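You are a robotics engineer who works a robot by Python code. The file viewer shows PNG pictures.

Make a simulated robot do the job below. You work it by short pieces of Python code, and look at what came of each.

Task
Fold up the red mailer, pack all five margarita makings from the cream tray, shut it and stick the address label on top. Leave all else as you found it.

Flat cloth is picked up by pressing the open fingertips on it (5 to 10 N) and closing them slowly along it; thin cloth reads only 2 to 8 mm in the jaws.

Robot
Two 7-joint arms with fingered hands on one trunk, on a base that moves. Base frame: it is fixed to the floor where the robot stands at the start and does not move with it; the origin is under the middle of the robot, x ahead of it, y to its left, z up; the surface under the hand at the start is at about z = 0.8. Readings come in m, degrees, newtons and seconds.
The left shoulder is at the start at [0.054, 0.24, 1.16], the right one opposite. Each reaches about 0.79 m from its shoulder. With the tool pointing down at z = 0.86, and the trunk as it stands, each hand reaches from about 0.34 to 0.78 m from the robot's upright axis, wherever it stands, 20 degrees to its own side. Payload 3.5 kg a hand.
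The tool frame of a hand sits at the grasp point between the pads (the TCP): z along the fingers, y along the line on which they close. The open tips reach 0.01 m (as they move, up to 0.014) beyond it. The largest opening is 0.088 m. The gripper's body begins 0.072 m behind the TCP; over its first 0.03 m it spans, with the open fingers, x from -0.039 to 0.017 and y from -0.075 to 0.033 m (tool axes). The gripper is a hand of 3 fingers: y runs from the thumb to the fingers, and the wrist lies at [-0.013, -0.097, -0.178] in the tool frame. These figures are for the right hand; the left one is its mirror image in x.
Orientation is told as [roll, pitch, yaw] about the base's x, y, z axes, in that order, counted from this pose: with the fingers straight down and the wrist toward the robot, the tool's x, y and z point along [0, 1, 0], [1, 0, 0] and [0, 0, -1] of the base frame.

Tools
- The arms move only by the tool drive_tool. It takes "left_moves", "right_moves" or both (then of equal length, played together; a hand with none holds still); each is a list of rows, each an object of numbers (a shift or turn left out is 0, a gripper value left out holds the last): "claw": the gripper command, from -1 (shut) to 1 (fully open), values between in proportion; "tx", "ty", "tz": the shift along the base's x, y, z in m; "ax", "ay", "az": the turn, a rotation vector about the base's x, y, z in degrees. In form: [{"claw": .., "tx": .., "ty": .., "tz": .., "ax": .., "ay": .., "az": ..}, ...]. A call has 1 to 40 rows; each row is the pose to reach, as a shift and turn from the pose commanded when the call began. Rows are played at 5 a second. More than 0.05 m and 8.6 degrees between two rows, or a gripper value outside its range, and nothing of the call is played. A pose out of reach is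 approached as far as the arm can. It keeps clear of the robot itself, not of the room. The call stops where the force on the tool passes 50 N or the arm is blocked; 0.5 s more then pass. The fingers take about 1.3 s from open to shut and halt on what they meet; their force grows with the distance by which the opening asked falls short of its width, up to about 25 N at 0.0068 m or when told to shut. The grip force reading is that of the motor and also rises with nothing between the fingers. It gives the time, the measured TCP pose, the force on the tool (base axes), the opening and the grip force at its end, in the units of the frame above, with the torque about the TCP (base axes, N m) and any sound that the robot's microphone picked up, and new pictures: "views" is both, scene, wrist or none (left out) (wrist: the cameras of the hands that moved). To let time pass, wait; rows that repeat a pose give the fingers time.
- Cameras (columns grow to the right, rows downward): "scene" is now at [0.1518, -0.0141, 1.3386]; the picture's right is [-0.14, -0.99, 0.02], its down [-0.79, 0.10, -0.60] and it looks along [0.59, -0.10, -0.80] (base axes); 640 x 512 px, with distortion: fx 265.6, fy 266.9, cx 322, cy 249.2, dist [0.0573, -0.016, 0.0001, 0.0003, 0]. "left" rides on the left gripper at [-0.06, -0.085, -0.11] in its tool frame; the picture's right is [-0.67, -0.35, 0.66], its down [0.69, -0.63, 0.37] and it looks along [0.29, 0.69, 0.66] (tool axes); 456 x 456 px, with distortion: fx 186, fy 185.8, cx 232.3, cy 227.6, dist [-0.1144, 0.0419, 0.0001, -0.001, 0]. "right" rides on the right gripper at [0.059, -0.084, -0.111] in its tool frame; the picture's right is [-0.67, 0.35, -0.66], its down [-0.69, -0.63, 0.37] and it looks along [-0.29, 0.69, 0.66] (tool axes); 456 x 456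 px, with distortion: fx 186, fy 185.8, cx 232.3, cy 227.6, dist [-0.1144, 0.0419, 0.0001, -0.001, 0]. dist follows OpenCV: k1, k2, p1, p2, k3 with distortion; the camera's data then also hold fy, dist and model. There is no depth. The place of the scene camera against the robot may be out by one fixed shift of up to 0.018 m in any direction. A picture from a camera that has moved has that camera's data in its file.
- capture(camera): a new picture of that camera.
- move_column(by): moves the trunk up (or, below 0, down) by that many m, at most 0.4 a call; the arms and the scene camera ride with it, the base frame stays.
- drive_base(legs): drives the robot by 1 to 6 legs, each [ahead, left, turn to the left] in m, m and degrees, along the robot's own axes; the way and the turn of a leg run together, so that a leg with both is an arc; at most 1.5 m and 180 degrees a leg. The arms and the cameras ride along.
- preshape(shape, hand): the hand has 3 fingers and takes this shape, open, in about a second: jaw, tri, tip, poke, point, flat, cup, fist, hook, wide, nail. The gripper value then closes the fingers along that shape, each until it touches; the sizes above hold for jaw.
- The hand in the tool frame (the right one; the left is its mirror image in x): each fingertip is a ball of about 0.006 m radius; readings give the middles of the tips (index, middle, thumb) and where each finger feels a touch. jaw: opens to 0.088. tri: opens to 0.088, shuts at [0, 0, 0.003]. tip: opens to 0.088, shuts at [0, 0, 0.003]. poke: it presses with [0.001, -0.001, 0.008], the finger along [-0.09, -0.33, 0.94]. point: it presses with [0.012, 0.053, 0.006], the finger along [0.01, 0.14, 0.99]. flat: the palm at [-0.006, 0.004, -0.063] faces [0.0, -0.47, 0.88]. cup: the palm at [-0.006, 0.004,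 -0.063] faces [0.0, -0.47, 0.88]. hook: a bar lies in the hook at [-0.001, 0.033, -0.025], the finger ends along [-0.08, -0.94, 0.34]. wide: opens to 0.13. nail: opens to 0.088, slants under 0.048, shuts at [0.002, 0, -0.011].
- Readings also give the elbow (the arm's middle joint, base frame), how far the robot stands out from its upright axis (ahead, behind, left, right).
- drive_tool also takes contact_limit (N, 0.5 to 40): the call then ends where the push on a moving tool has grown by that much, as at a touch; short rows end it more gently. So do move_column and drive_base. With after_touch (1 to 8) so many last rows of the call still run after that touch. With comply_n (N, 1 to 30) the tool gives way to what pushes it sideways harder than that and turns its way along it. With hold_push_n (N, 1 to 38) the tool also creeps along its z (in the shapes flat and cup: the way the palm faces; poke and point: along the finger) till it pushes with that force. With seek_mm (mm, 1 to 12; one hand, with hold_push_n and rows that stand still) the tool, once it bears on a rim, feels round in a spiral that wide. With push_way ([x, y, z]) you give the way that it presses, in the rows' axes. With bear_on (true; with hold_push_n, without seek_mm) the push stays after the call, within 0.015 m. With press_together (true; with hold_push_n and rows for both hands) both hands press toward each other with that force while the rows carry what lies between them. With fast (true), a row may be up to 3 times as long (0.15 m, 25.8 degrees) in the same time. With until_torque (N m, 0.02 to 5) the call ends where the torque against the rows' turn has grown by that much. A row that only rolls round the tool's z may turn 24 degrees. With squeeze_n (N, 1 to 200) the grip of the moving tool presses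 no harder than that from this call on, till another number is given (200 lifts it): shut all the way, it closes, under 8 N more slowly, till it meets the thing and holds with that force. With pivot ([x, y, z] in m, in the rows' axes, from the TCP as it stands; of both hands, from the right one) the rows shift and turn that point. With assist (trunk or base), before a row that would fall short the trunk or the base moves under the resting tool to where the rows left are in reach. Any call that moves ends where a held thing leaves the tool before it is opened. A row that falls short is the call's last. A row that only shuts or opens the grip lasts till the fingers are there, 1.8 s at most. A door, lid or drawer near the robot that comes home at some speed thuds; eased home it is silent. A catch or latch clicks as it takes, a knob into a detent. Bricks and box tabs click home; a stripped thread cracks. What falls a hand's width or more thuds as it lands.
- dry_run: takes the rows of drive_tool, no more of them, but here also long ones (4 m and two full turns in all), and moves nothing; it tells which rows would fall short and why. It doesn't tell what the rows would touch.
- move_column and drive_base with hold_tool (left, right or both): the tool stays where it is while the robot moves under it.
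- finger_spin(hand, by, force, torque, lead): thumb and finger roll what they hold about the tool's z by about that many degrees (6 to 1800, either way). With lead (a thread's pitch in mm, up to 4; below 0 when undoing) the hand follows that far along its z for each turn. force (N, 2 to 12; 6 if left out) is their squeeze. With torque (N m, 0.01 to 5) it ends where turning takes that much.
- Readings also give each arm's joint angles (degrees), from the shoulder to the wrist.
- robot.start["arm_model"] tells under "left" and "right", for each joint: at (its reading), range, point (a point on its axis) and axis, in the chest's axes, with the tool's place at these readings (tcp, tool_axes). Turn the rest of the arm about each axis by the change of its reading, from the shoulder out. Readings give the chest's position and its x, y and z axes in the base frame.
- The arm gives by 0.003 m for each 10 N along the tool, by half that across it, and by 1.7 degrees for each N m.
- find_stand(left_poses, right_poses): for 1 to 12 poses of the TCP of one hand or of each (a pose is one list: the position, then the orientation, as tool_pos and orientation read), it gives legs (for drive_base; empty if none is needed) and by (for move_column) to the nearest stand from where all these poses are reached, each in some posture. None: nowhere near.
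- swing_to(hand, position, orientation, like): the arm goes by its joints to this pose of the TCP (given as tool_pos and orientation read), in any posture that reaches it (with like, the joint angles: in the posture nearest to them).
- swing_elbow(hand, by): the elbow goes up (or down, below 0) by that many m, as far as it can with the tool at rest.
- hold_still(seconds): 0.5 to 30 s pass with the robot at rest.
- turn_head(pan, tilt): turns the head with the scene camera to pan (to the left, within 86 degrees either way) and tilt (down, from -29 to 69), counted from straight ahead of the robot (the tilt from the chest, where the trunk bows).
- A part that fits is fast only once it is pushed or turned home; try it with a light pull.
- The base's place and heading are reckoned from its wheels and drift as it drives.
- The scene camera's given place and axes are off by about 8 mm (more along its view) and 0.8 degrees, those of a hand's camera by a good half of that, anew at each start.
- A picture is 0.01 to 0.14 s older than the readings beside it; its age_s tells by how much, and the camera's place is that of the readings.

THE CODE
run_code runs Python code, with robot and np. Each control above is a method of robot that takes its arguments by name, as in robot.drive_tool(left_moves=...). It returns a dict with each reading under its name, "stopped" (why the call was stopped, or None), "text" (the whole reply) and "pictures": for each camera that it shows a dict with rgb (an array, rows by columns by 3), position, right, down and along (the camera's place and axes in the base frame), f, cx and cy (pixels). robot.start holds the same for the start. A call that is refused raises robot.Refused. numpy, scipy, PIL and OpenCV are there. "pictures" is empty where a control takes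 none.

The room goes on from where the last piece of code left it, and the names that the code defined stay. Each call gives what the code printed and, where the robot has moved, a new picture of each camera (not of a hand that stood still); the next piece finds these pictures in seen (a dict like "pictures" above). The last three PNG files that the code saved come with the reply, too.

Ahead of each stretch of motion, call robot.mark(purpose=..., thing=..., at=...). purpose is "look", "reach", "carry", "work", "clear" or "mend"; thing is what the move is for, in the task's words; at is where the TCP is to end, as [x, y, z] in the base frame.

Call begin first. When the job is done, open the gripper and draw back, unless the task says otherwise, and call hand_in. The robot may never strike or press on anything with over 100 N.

Request:
begin()

```text
The code runs in /workdir/runs/start0.
time: 0.0
left_tool_pos: [0.4463, 0.4817, 1.0956]
left_orientation: [0.0, 0.1, -0.1]
left_ft_force: [-0.1, -0.2, 0.0]
left_wrist_torque: [0.01, 0.01, 0.03]
left_finger_gap: 0.0877
left_finger_force: 0.1
left_shape: jaw
left_fingertips: [[-0.0049, 0.0493, 0.0014], [0.0086, 0.0498, 0.0031], [-0.0001, -0.0503, 0.0005]]
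left_joint angles: [21.3, 72.8, 25.2, 104.5, 110.4, -116.6, 50.7]
left_elbow: [0.129, 0.5206, 1.0929]
right_tool_pos: [0.3854, -0.2864, 1.0325]
right_orientation: [0.1, 0.1, 0.0]
right_ft_force: [0.1, -0.1, -0.1]
right_wrist_torque: [0.0, -0.01, 0.01]
right_finger_gap: 0.0878
right_finger_force: 0.0
right_shape: jaw
right_fingertips: [[0.0053, 0.0491, 0.0028], [-0.0088, 0.0509, 0.0024], [-0.0005, -0.0498, 0.0008]]
right_joint angles: [25.6, 75.5, 1.5, 142.4, 102.1, -113.8, 93.6]
right_elbow: [0.1428, -0.5224, 1.1003]
trunk travel left (down, up): [-0.239, 0.215]
robot x, y, heading: [-0.0024, -0.002, 0.0]
stands out: [0.511, 0.23, 0.592, 0.596]
chest position: [0.0092, -0.0007, 1.1621]
chest axes: [[0.9921, 0.0, -0.1253], [0.0, 1.0, -0.0004], [0.1253, 0.0004, 0.9921]]
head pan, tilt: [-8.3, 46.1]
at 0 s; pictures: scene, right, left
```

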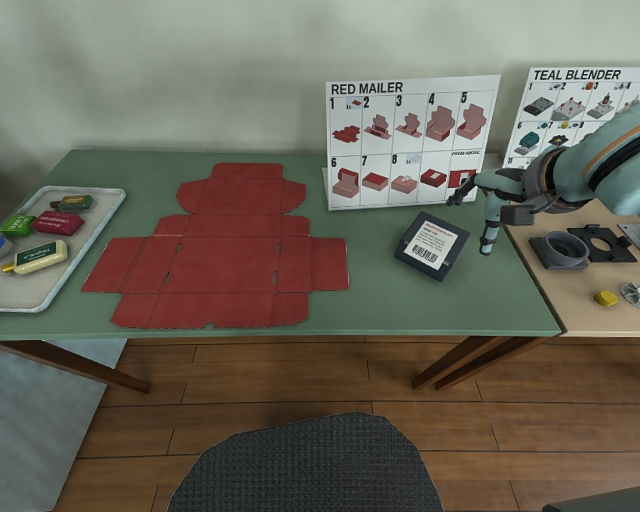

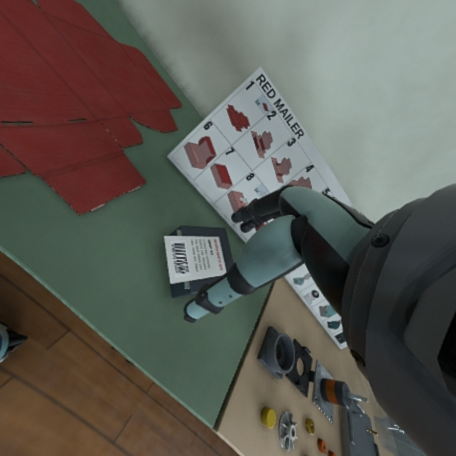

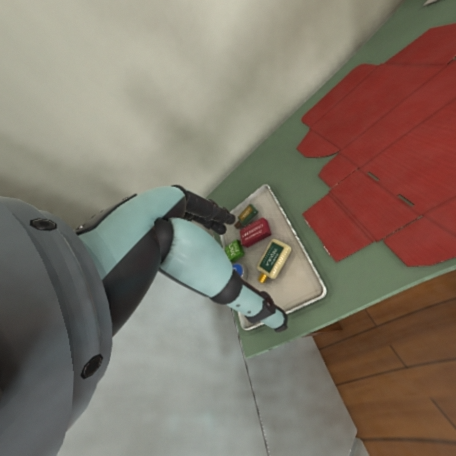

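```python
import cv2, os
from PIL import Image
print(robot.start.keys())
P=robot.start['pictures']
for k,v in P.items(): print(k,{a:(b if a!='rgb' else b.shape) for a,b in v.items()})
def crop(p,box,s,name):
    im=Image.fromarray(p['rgb']).crop(box); im=im.resize((im.width*s,im.height*s),Image.LANCZOS); im.save(name)
crop(P['scene'],(315,65,515,220),6,'a.png')
crop(P['scene'],(60,150,370,345),4,'b.png')
crop(P['right'],(150,55,360,305),5,'c.png')
print(robot.start['arm_model'])
```

```text
dict_keys(['stopped', 'text', 'time', 'left_tool_pos', 'left_orientation', 'left_ft_force', 'left_wrist_torque', 'left_finger_gap', 'left_finger_force', 'left_shape', 'left_fingertips', 'left_joint angles', 'left_elbow', 'right_tool_pos', 'right_orientation', 'right_ft_force', 'right_wrist_torque', 'right_finger_gap', 'right_finger_force', 'right_shape', 'right_fingertips', 'right_joint angles', 'right_elbow', 'trunk travel left (down, up)', 'robot x, y, heading', 'stands out', 'chest position', 'chest axes', 'head pan, tilt', 'pictures', 'arm_model'])
scene {'position': array([ 0.1518, -0.0141,  1.3386]), 'right': array([-0.1439, -0.9894,  0.0185]), 'down': array([-0.794 ,  0.1042, -0.599 ]), 'along': array([ 0.5907, -0.1009, -0.8005]), 'f': 265.6, 'cx': 322.0, 'cy': 249.2, 'fy': 266.9, 'dist': array([ 0.0573, -0.016 ,  0.0001,  0.0003,  0.    ]), 'model': 'radial', 'age_s': 0.051, 'rgb': (512, 640, 3)}
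right {'position': array([ 0.3021, -0.229 ,  1.1425]), 'right': array([ 0.3497, -0.6687,  0.6561]), 'down': array([-0.6294, -0.6865, -0.3642]), 'along': array([ 0.6939, -0.2855, -0.661 ]), 'f': 186.0, 'cx': 232.3, 'cy': 227.6, 'fy': 185.8, 'dist': array([-1.144e-01,  4.190e-02,  1.000e-04, -1.000e-03,  0.000e+00]), 'model': 'radial', 'age_s': 0.028, 'rgb': (456, 456, 3)}
left {'position': array([0.3633, 0.4224, 1.2066]), 'right': array([-0.3491, -0.6692, -0.6561]), 'down': array([-0.6299,  0.6859, -0.3644]), 'along': array([ 0.6937,  0.2861, -0.661 ]), 'f': 186.0, 'cx': 232.3, 'cy': 227.6, 'fy': 185.8, 'dist': array([-1.144e-01,  4.190e-02,  1.000e-04, -1.000e-03,  0.000e+00]), 'model': 'radial', 'age_s': 0.048, 'rgb': (456, 456, 3)}
{'left': {'at': [21.31, 72.79, 25.24, 104.55, 110.39, -116.59, 50.67], 'range': [[-66.0, 170.0], [-23.0, 147.0], [-147.0, 147.0], [2.0, 144.0], [-164.0, 164.0], [-164.0, 164.0], [-172.0, 172.0]], 'point': [[0.0375, 0.1726, 0.001], [0.0447, 0.2396, 0.0024], [0.0633, 0.3248, -0.0209], [0.1273, 0.5248, -0.0551], [0.1967, 0.533, 0.0106], [0.3209, 0.4936, 0.1549], [0.3593, 0.4937, 0.1155]], 'axis': [[0.0006, -0.9552, -0.2959], [0.9309, -0.1075, 0.3491], [-0.2058, -0.9439, 0.2581], [0.6699, -0.3282, -0.666], [-0.6388, 0.2024, -0.7423], [-0.8287, -0.5487, -0.1103], [-0.6983, -0.0008, 0.7158]], 'slides': [False, False, False, False, False, False, False], 'tcp': [0.4395, 0.4811, -0.0092], 'tool_axes': [[0.0, 1.0, 0.0011], [0.9919, -0.0002, 0.1269], [0.1269, 0.0011, -0.9919]]}, 'right': {'at': [25.61, 75.49, 1.54, 142.42, 102.12, -113.81, 93.56], 'range': [[-66.0, 170.0], [-23.0, 147.0], [-147.0, 147.0], [2.0, 144.0], [-164.0, 164.0], [-164.0, 164.0], [-172.0, 172.0]], 'point': [[0.0375, -0.1735, 0.0009], [0.0461, -0.2403, 0.0028], [0.0667, -0.3263, -0.0154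], [0.1404, -0.5237, -0.0451], [0.198, -0.462, 0.0004], [0.2685, -0.3009, 0.0834], [0.3069, -0.3009, 0.044]], 'axis': [[-0.0005, -0.9555, 0.2952], [-0.9009, -0.1276, -0.4149], [0.2276, -0.9527, -0.2012], [-0.3937, -0.279, 0.8759], [0.3628, 0.8283, 0.4269], [0.9681, 0.0537, 0.2447], [0.6977, 0.0003, -0.7164]], 'slides': [False, False, False, False, False, False, False], 'tcp': [0.387, -0.2882, -0.0808], 'tool_axes': [[0.0, 1.0, 0.0004], [0.992, 0.0, 0.1261], [0.1261, 0.0004, -0.992]]}}
at 0 s; pictures: a.png, b.png, c.png
```

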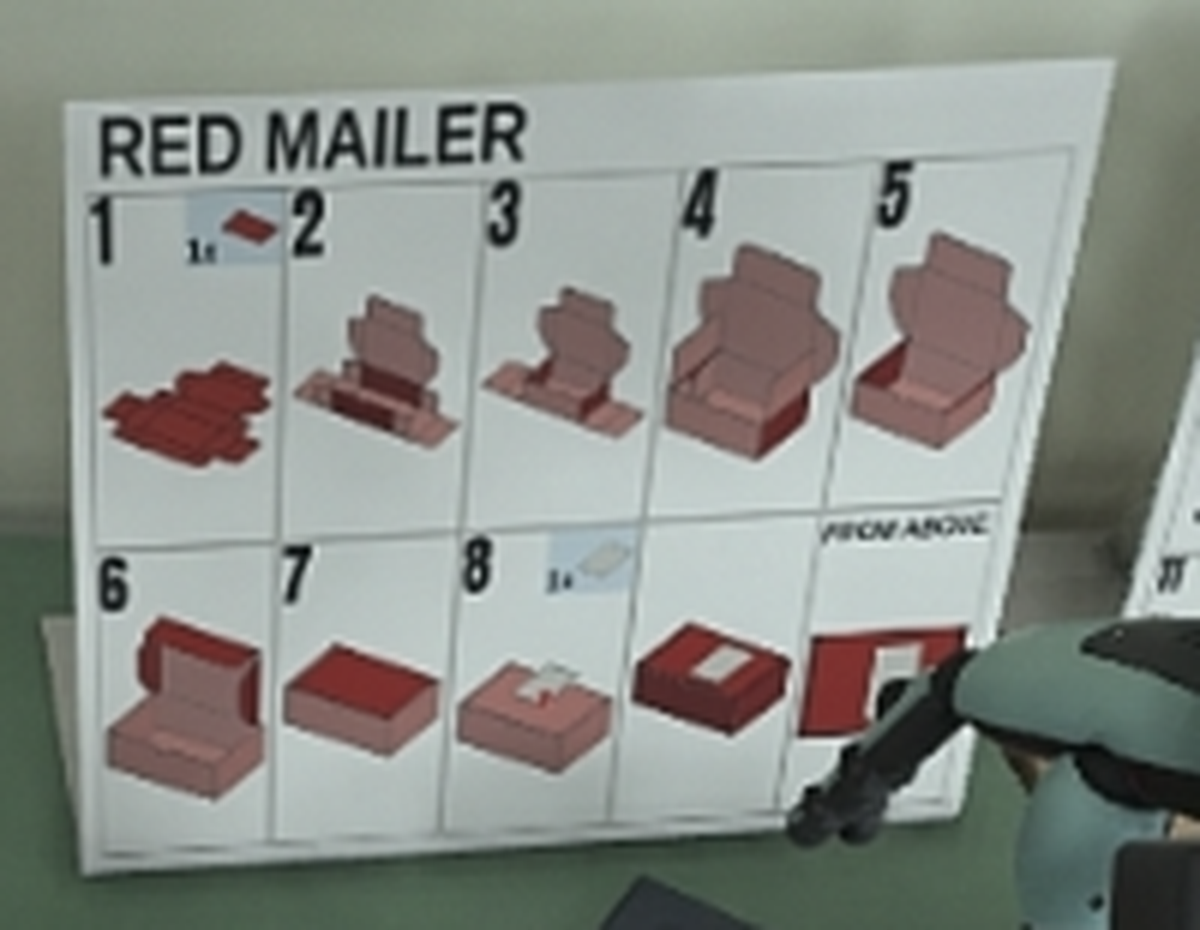

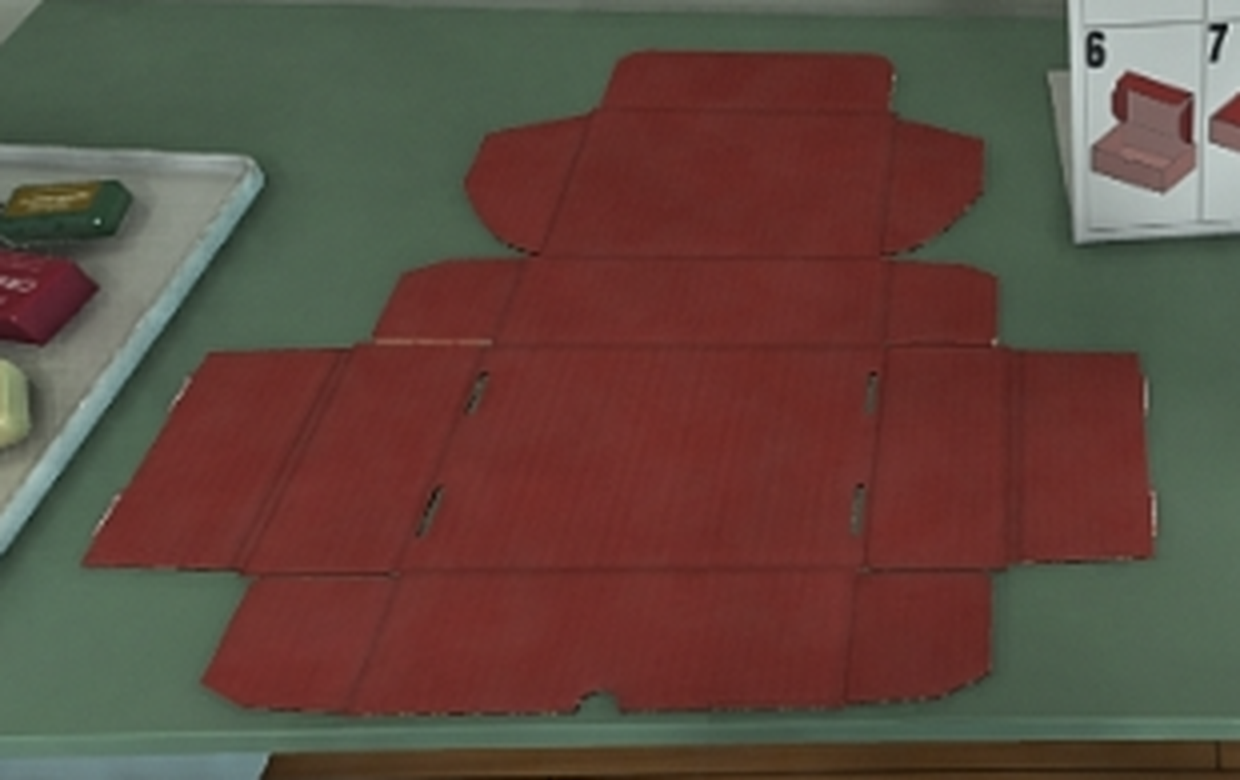

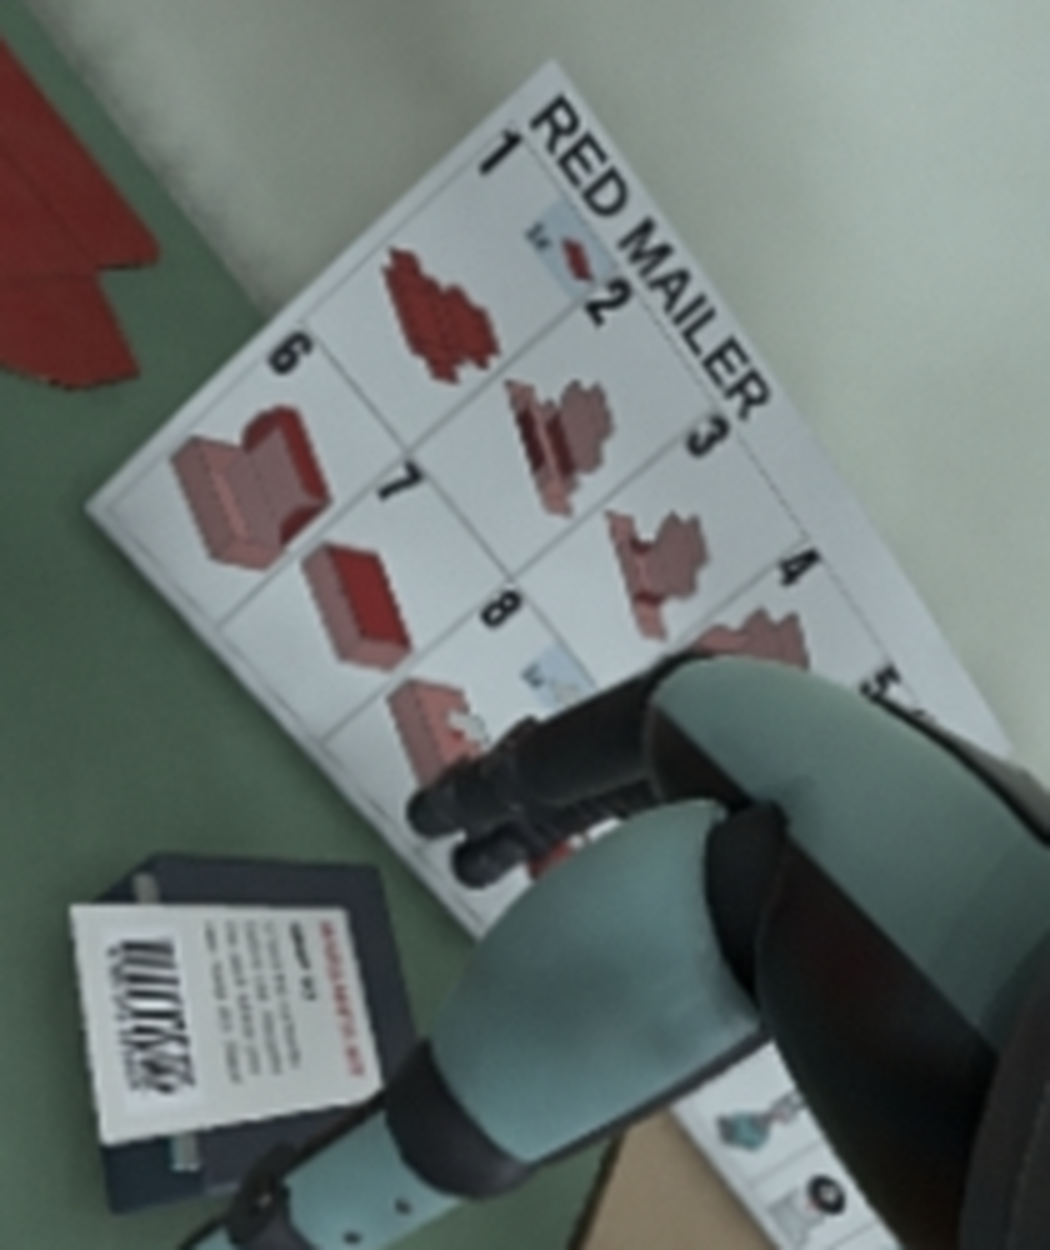

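```python
from scipy.spatial.transform import Rotation as Rot
np.set_printoptions(precision=4,suppress=True,linewidth=160)
def Kof(p): return np.array([[p['f'],0,p['cx']],[0,p.get('fy',p['f']),p['cy']],[0,0,1.]])
def Rc(p): return np.array([p['right'],p['down'],p['along']]).T
def ray(p,uv):
    uv=np.array(uv,float).reshape(-1,1,2)
    n=cv2.undistortPointsIter(uv,Kof(p),np.array(p['dist'],float),None,None,(cv2.TERM_CRITERIA_COUNT|cv2.TERM_CRITERIA_EPS,50,1e-9)).reshape(-1,2)
    d=np.c_[n,np.ones(len(n))]@Rc(p).T
    return d/np.linalg.norm(d,axis=1)[:,None]
def onz(p,uv,z):
    d=ray(p,uv); o=np.array(p['position']); t=(z-o[2])/d[:,2]
    return (o+d*t[:,None]).squeeze()
def proj(p,X):
    X=np.array(X,float).reshape(-1,3); c=(X-np.array(p['position']))@Rc(p)
    uv,_=cv2.projectPoints(c,np.zeros(3),np.zeros(3),Kof(p),np.array(p['dist'],float))
    uv=uv.reshape(-1,2); uv[c[:,2]<=0.01]=-9999
    return uv
def tri(obs):
    A=np.zeros((3,3));b=np.zeros(3)
    for p,uv in obs:
        d=ray(p,uv)[0];M=np.eye(3)-np.outer(d,d);A+=M;b+=M@np.array(p['position'])
    X=np.linalg.solve(A,b)
    return X,[float(np.linalg.norm(np.cross(ray(p,uv)[0],X-p['position']))) for p,uv in obs]
def ortho(p,z,xr,yr,res=0.0007,name=None,grid=0.05):
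    xs=np.arange(xr[1],xr[0],-res); ys=np.arange(yr[1],yr[0],-res)
    X,Y=np.meshgrid(xs,ys,indexing='ij')
    uv=proj(p,np.c_[X.ravel(),Y.ravel(),np.full(X.size,z)]).reshape(X.shape+(2,)).astype(np.float32)
    im=cv2.remap(p['rgb'],uv[...,0],uv[...,1],cv2.INTER_CUBIC)
    im=np.ascontiguousarray(im)
    if grid:
        for x in np.arange(np.ceil(xr[0]/grid)*grid,xr[1],grid):
            r=int(round((xr[1]-x)/res)); cv2.line(im,(0,r),(12,r),(255,255,0),1); cv2.putText(im,'%.2f'%x,(14,r+4),0,0.4,(255,255,0),1)
            for y in np.arange(np.ceil(yr[0]/grid)*grid,yr[1],grid):
                c=int(round((yr[1]-y)/res)); cv2.circle(im,(c,r),1,(255,255,0),-1)
        for y in np.arange(np.ceil(yr[0]/grid)*grid,yr[1],grid):
            c=int(round((yr[1]-y)/res)); cv2.line(im,(c,0),(c,12),(255,255,0),1); cv2.putText(im,'%.2f'%y,(c-15,24),0,0.4,(255,255,0),1)
    if name: Image.fromarray(im).save(name)
    return im
P0=P
ortho(P['scene'],0.8,(0.25,0.95),(-0.45,0.7),0.0008,'a.png')
ortho(P['left'],0.8,(0.25,0.95),(-0.15,0.85),0.0008,'b.png')
ortho(P['right'],0.8,(0.25,0.95),(-0.5,0.5),0.0008,'c.png')
```

```text
at 0 s; pictures: a.png, b.png, c.png
```

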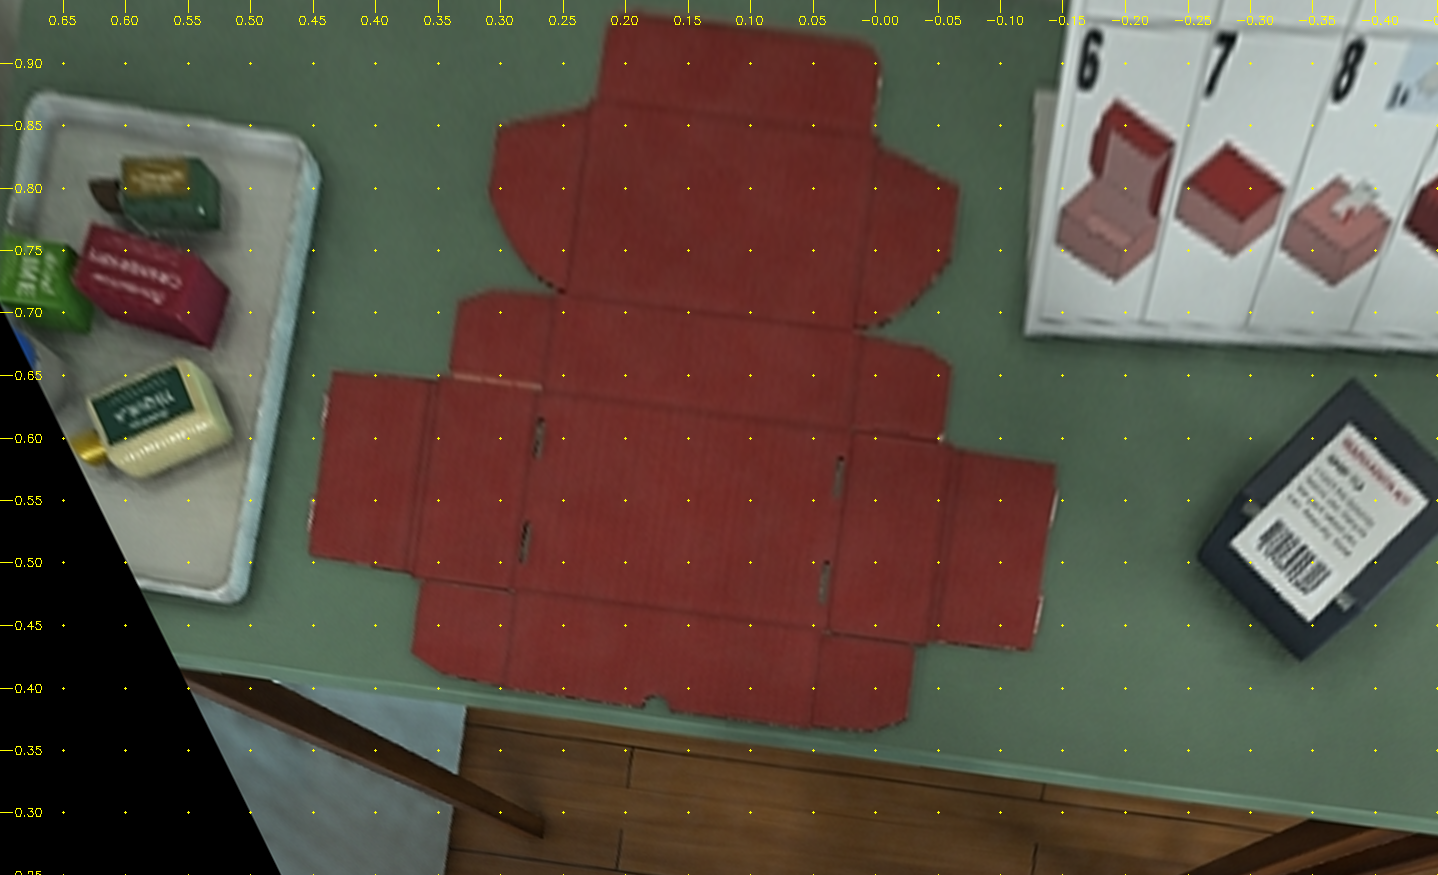

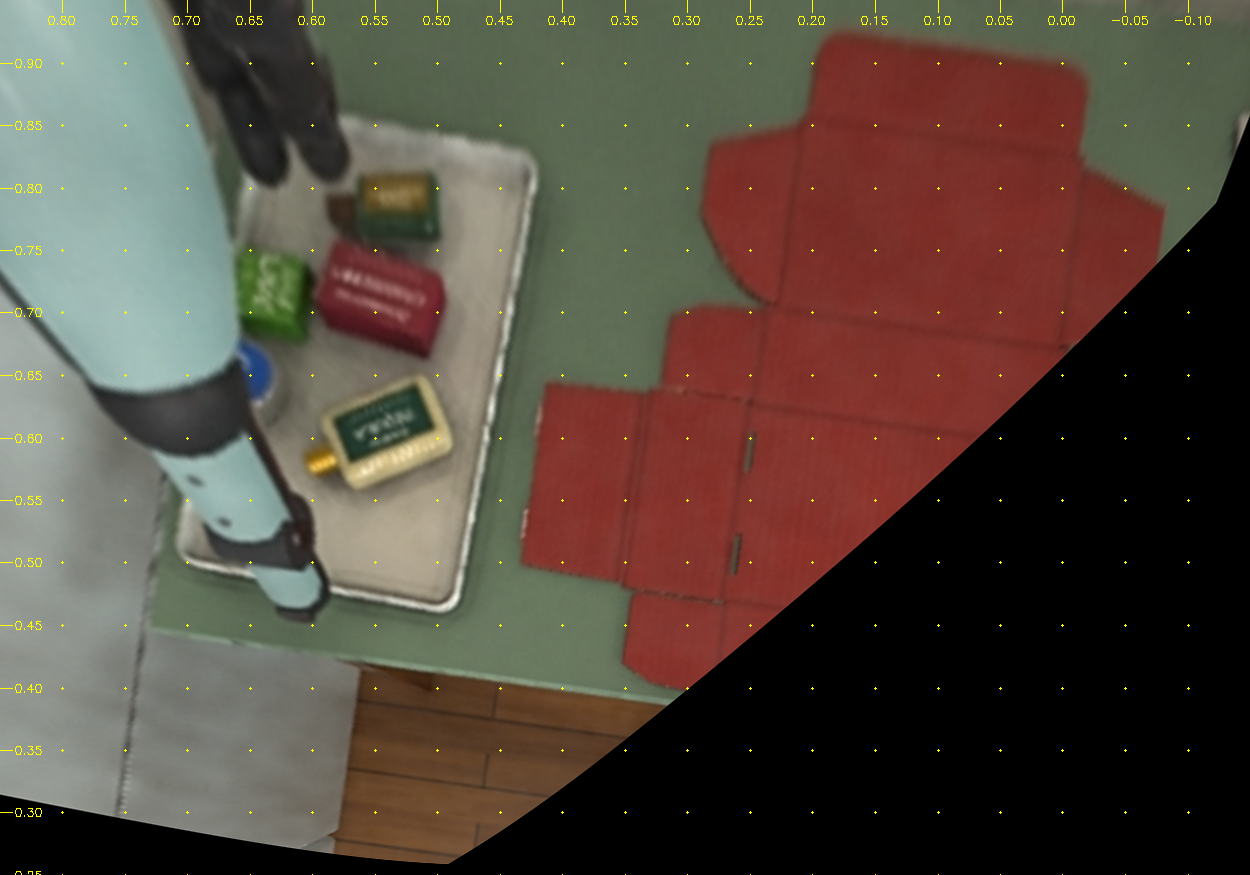

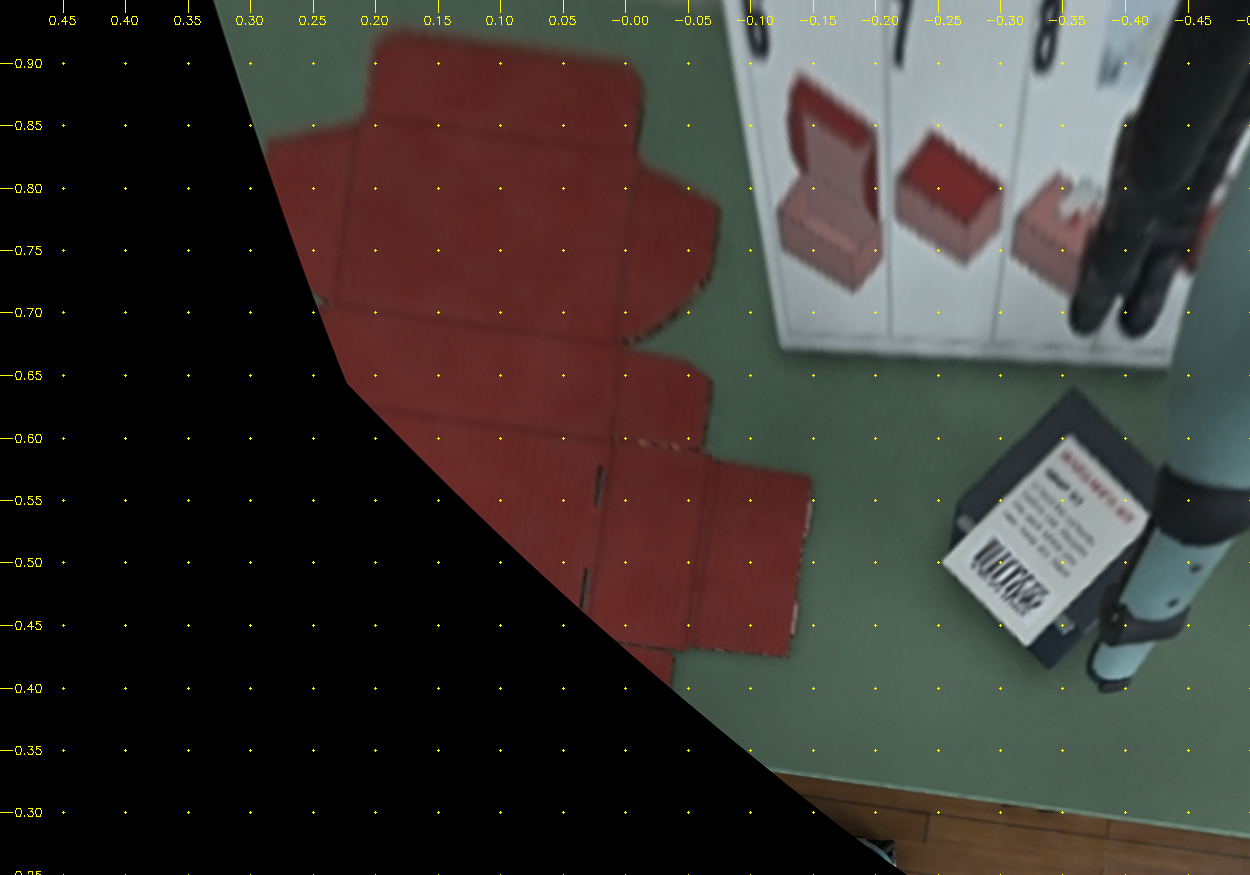

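```python
def show(r,keys=None):
    ks=keys or ['stopped','time','left_tool_pos','left_orientation','left_ft_force','left_finger_gap','right_tool_pos','right_orientation','right_ft_force','right_finger_gap']
    for k in ks: print(k,r.get(k))
robot.mark(purpose="reach",thing="red mailer",at=[0.37,-0.13,1.03])
r=robot.drive_base(legs=[[0.008,0.208,-7.7]])
print(r['text'])
S1=r['pictures']['scene']
robot.mark(purpose="look",thing="red mailer and cream tray",at=r['right_tool_pos'])
r=robot.turn_head(pan=6,tilt=46)
S2=r['pictures']['scene']; last=r
```

```text
time: 2.2
left_tool_pos: [0.527, 0.6275, 1.0962]
left_orientation: [0.0, 0.1, -7.6]
left_ft_force: [-0.2, -1.1, -0.2]
left_wrist_torque: [0.01, -0.03, -0.02]
left_finger_gap: 0.0878
left_finger_force: 0.1
left_shape: jaw
left_fingertips: [[-0.0049, 0.0493, 0.0014], [0.0086, 0.0498, 0.0031], [-0.0001, -0.0503, 0.0005]]
left_joint angles: [21.3, 72.8, 25.2, 104.5, 110.4, -116.6, 50.7]
left_elbow: [0.2171, 0.7121, 1.0903]
right_tool_pos: [0.3648, -0.1269, 1.0325]
right_orientation: [-0.1, 0.1, -7.4]
right_ft_force: [0.2, 0.5, 0.0]
right_wrist_torque: [0.01, -0.01, -0.02]
right_finger_gap: 0.0879
right_finger_force: 0.1
right_shape: jaw
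right_fingertips: [[0.0053, 0.0491, 0.0028], [-0.0088, 0.0509, 0.0024], [-0.0005, -0.0498, 0.0008]]
right_joint angles: [25.6, 75.5, 1.6, 142.4, 102.1, -113.8, 93.5]
right_elbow: [0.0948, -0.3288, 1.0994]
trunk travel left (down, up): [-0.239, 0.215]
robot x, y, heading: [0.0218, 0.208, -7.5]
stands out: [0.511, 0.24, 0.592, 0.595]
chest position: [0.0319, 0.2077, 1.1628]
chest axes: [[0.9835, -0.1302, -0.1253], [0.1312, 0.9914, -0.0007], [0.1243, -0.0157, 0.9921]]
head pan, tilt: [-8.3, 46.1]
at 3 s; pictures: scene, right, left
```

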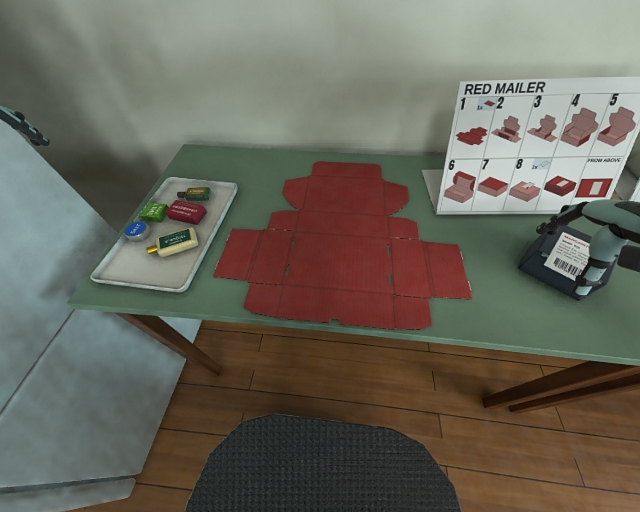

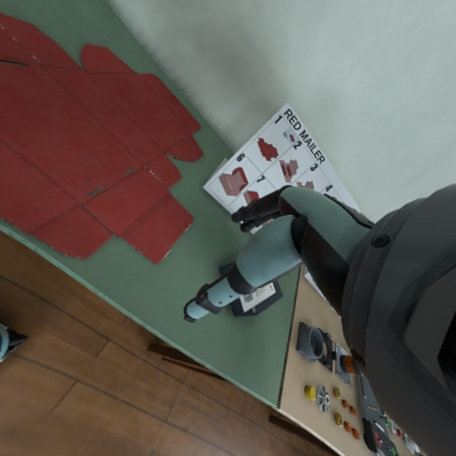

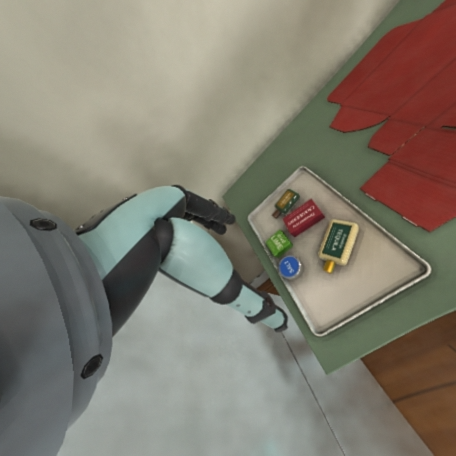

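```python
P1=dict(seen)
crop(P1['left'],(320,0,456,240),5,'a.png')
crop(P1['right'],(0,0,230,280),4,'b.png')
crop(P1['scene'],(430,70,640,220),6,'c.png')
```

```text
at 3 s; pictures: a.png, b.png, c.png
```

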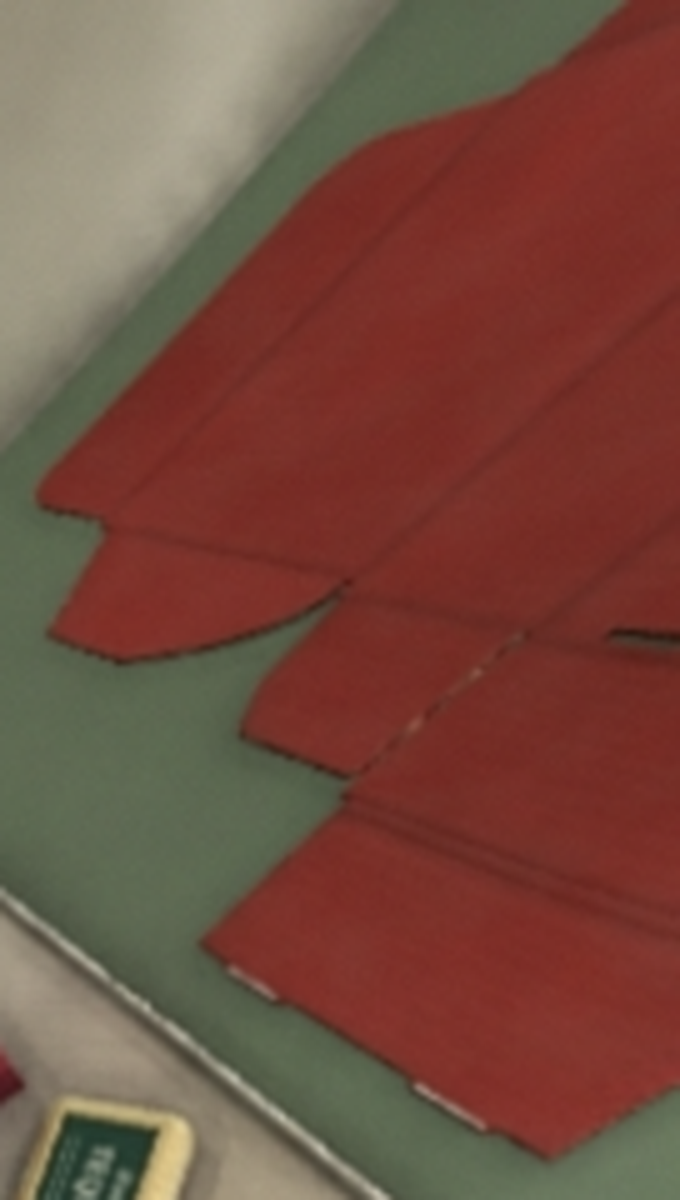

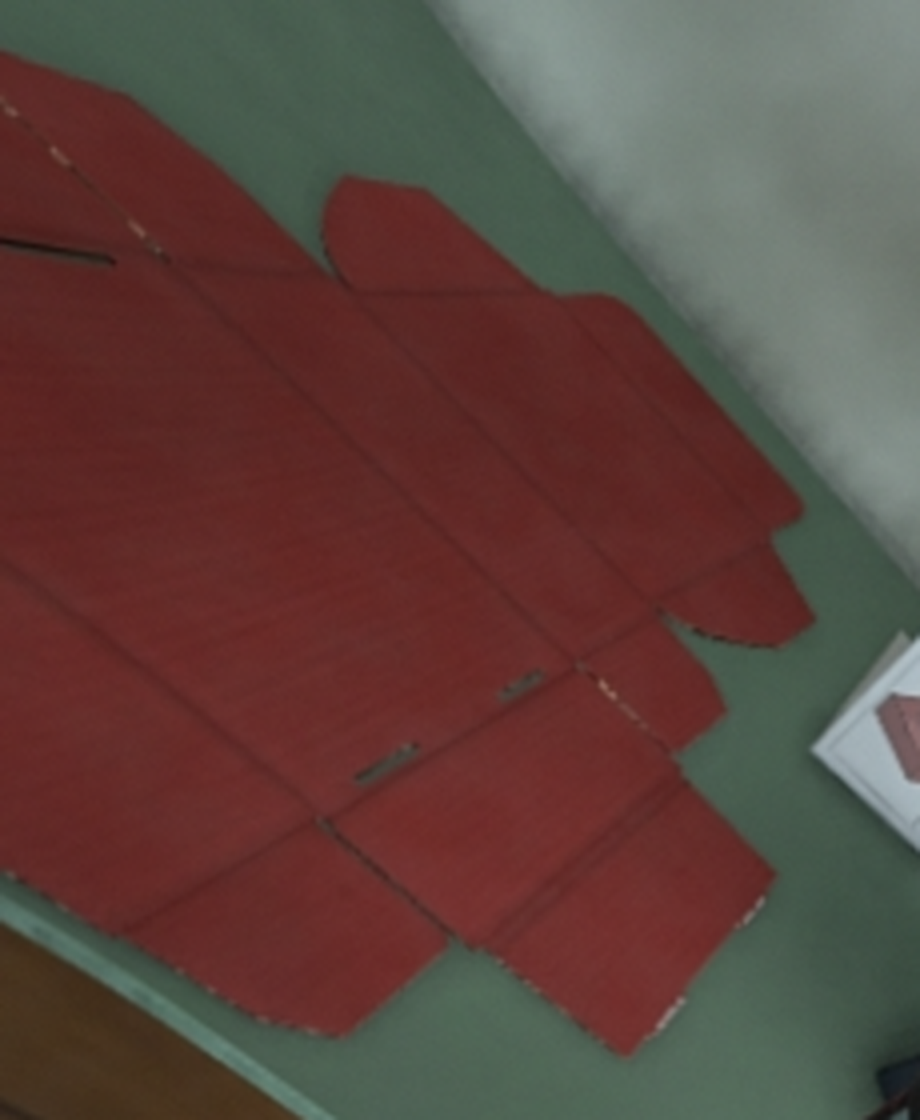

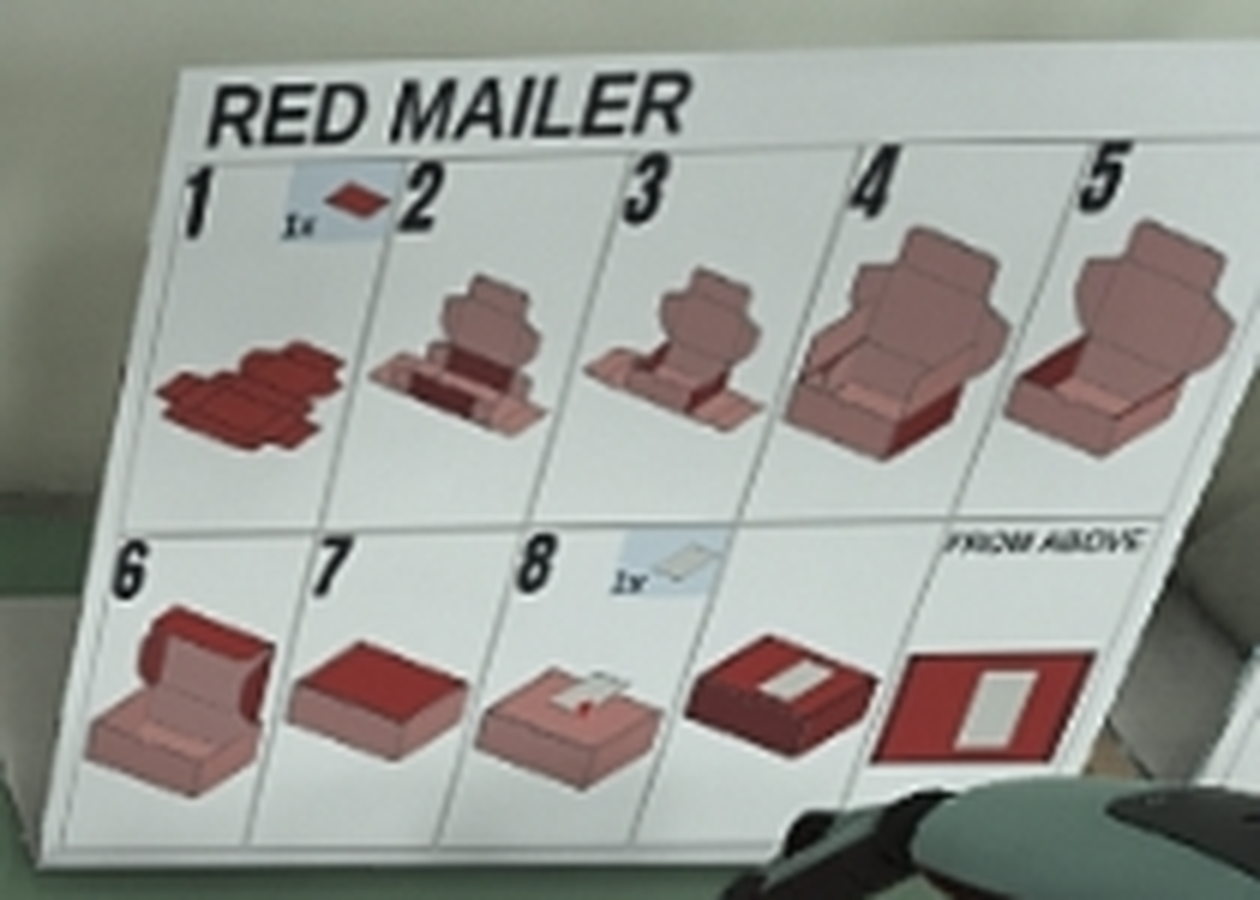

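```python
WO=np.array([0.535,0.137,0.0]); WA=-7.7
def RW(): return Rot.from_euler('z',WA,degrees=True).as_matrix()
def w2b(p): return np.array(p,float)@RW().T+WO
def b2w(p): return (np.array(p,float)-WO)@RW()
def camW(p):
    q=dict(p); q['position']=b2w(p['position'])
    for k in('right','down','along'): q[k]=np.array(p[k])@RW()
    return q
ortho(camW(P1['scene']),0.802,(-0.2,0.42),(-0.33,0.33),0.0006,'a.png')
ortho(camW(P1['right']),0.802,(-0.2,0.42),(-0.33,0.33),0.0006,'b.png')
ortho(camW(P1['left']),0.802,(-0.2,0.42),(-0.03,0.63),0.0006,'c.png')
```

```text
at 3 s; pictures: a.png, b.png, c.png
```

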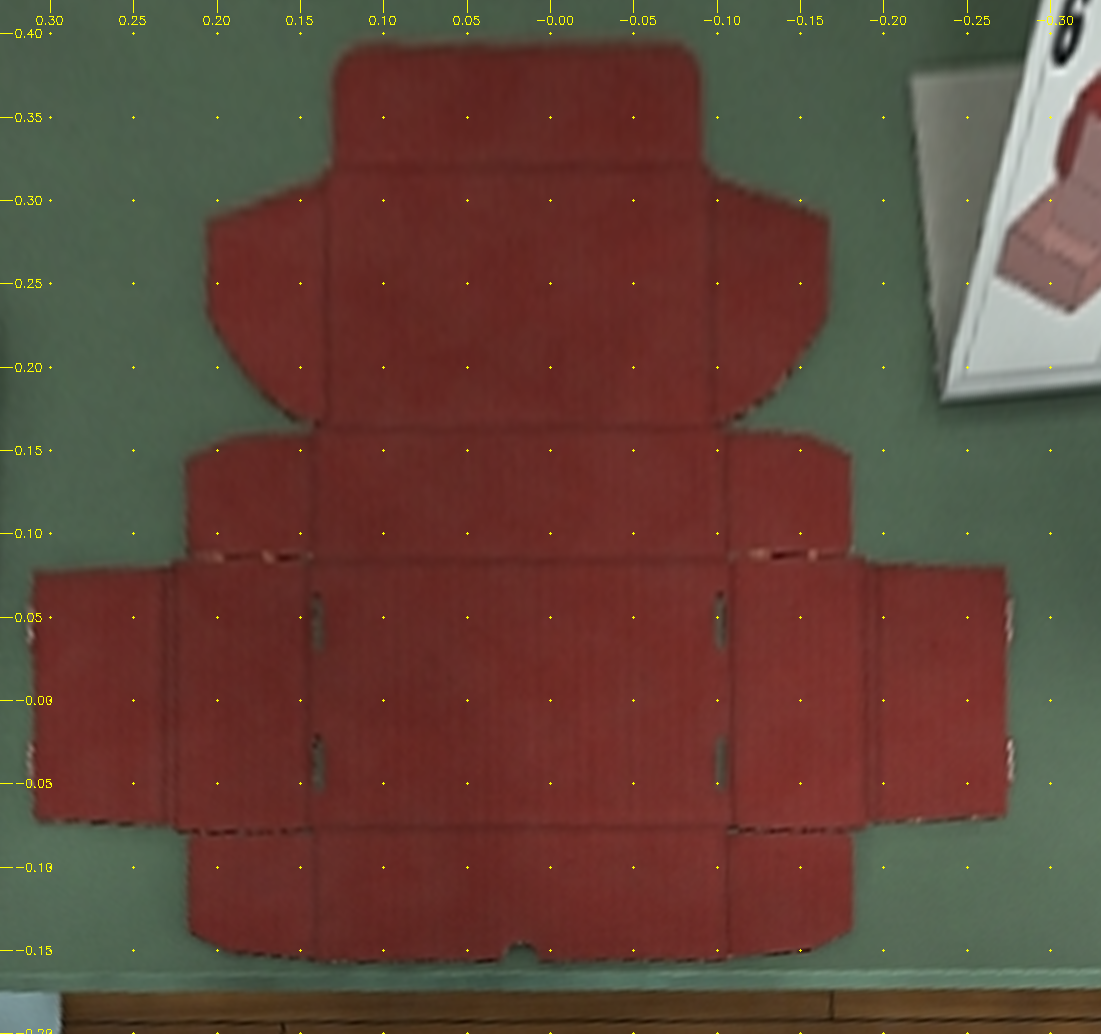

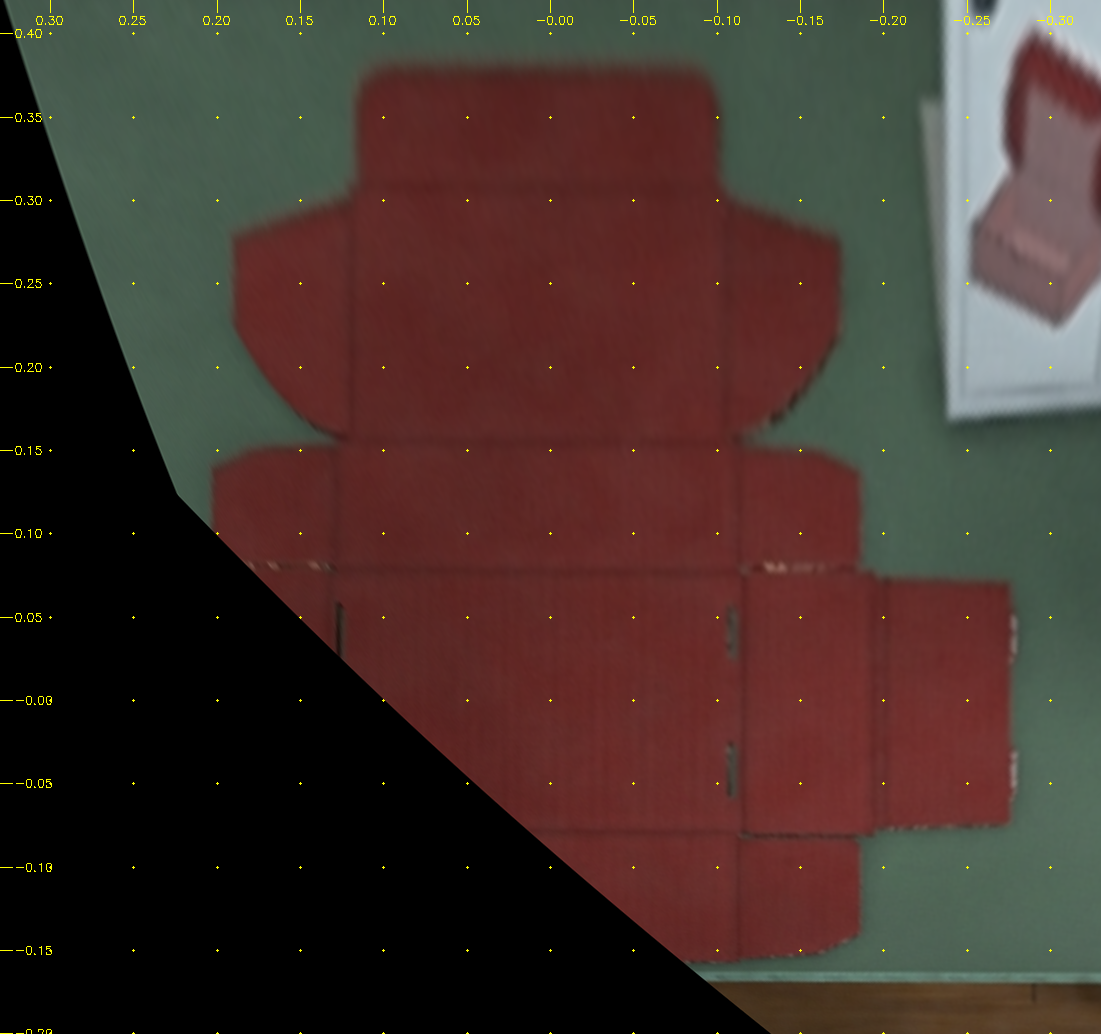

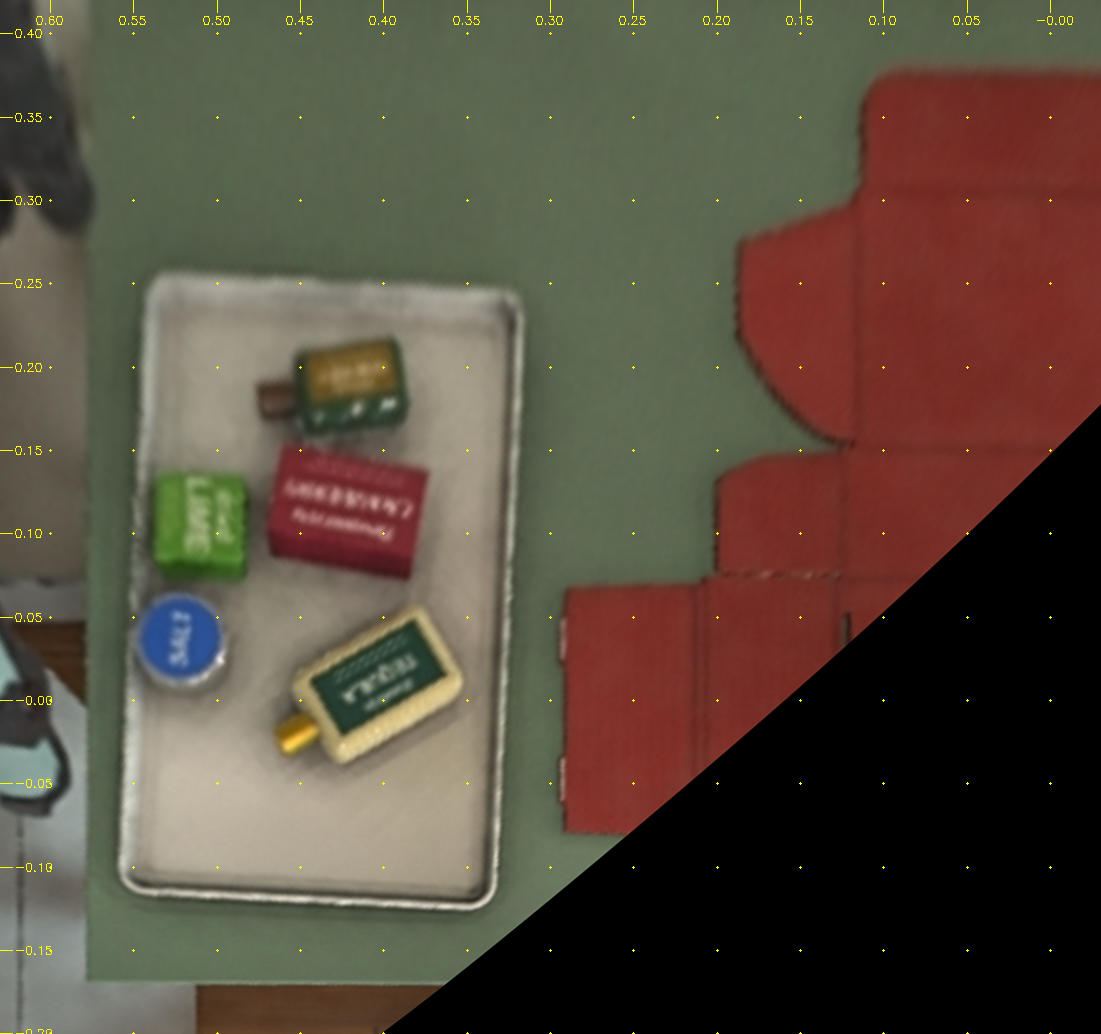

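```python
ps=[robot.capture(camera='right')['pictures']['right'] for i in range(6)]
pl=[robot.capture(camera='left')['pictures']['left'] for i in range(6)]
def avg(ps):
    q=dict(ps[0]); q['rgb']=np.mean([p['rgb'].astype(float) for p in ps],0).astype(np.uint8); return q
def gam(p,g=0.6):
    q=dict(p); q['rgb']=(255*(p['rgb']/255.)**g).astype(np.uint8); return q
crop(gam(avg(ps)),(170,180,330,335),7,'a.png')
crop(gam(avg(pl)),(140,180,300,340),7,'b.png')
crop(gam(P0['scene']),(435,160,545,265),10,'c.png')
print([m for m in dir(robot) if not m.startswith('_')])
```

```text
['Refused', 'start']
at 3 s; pictures: a.png, b.png, c.png
```

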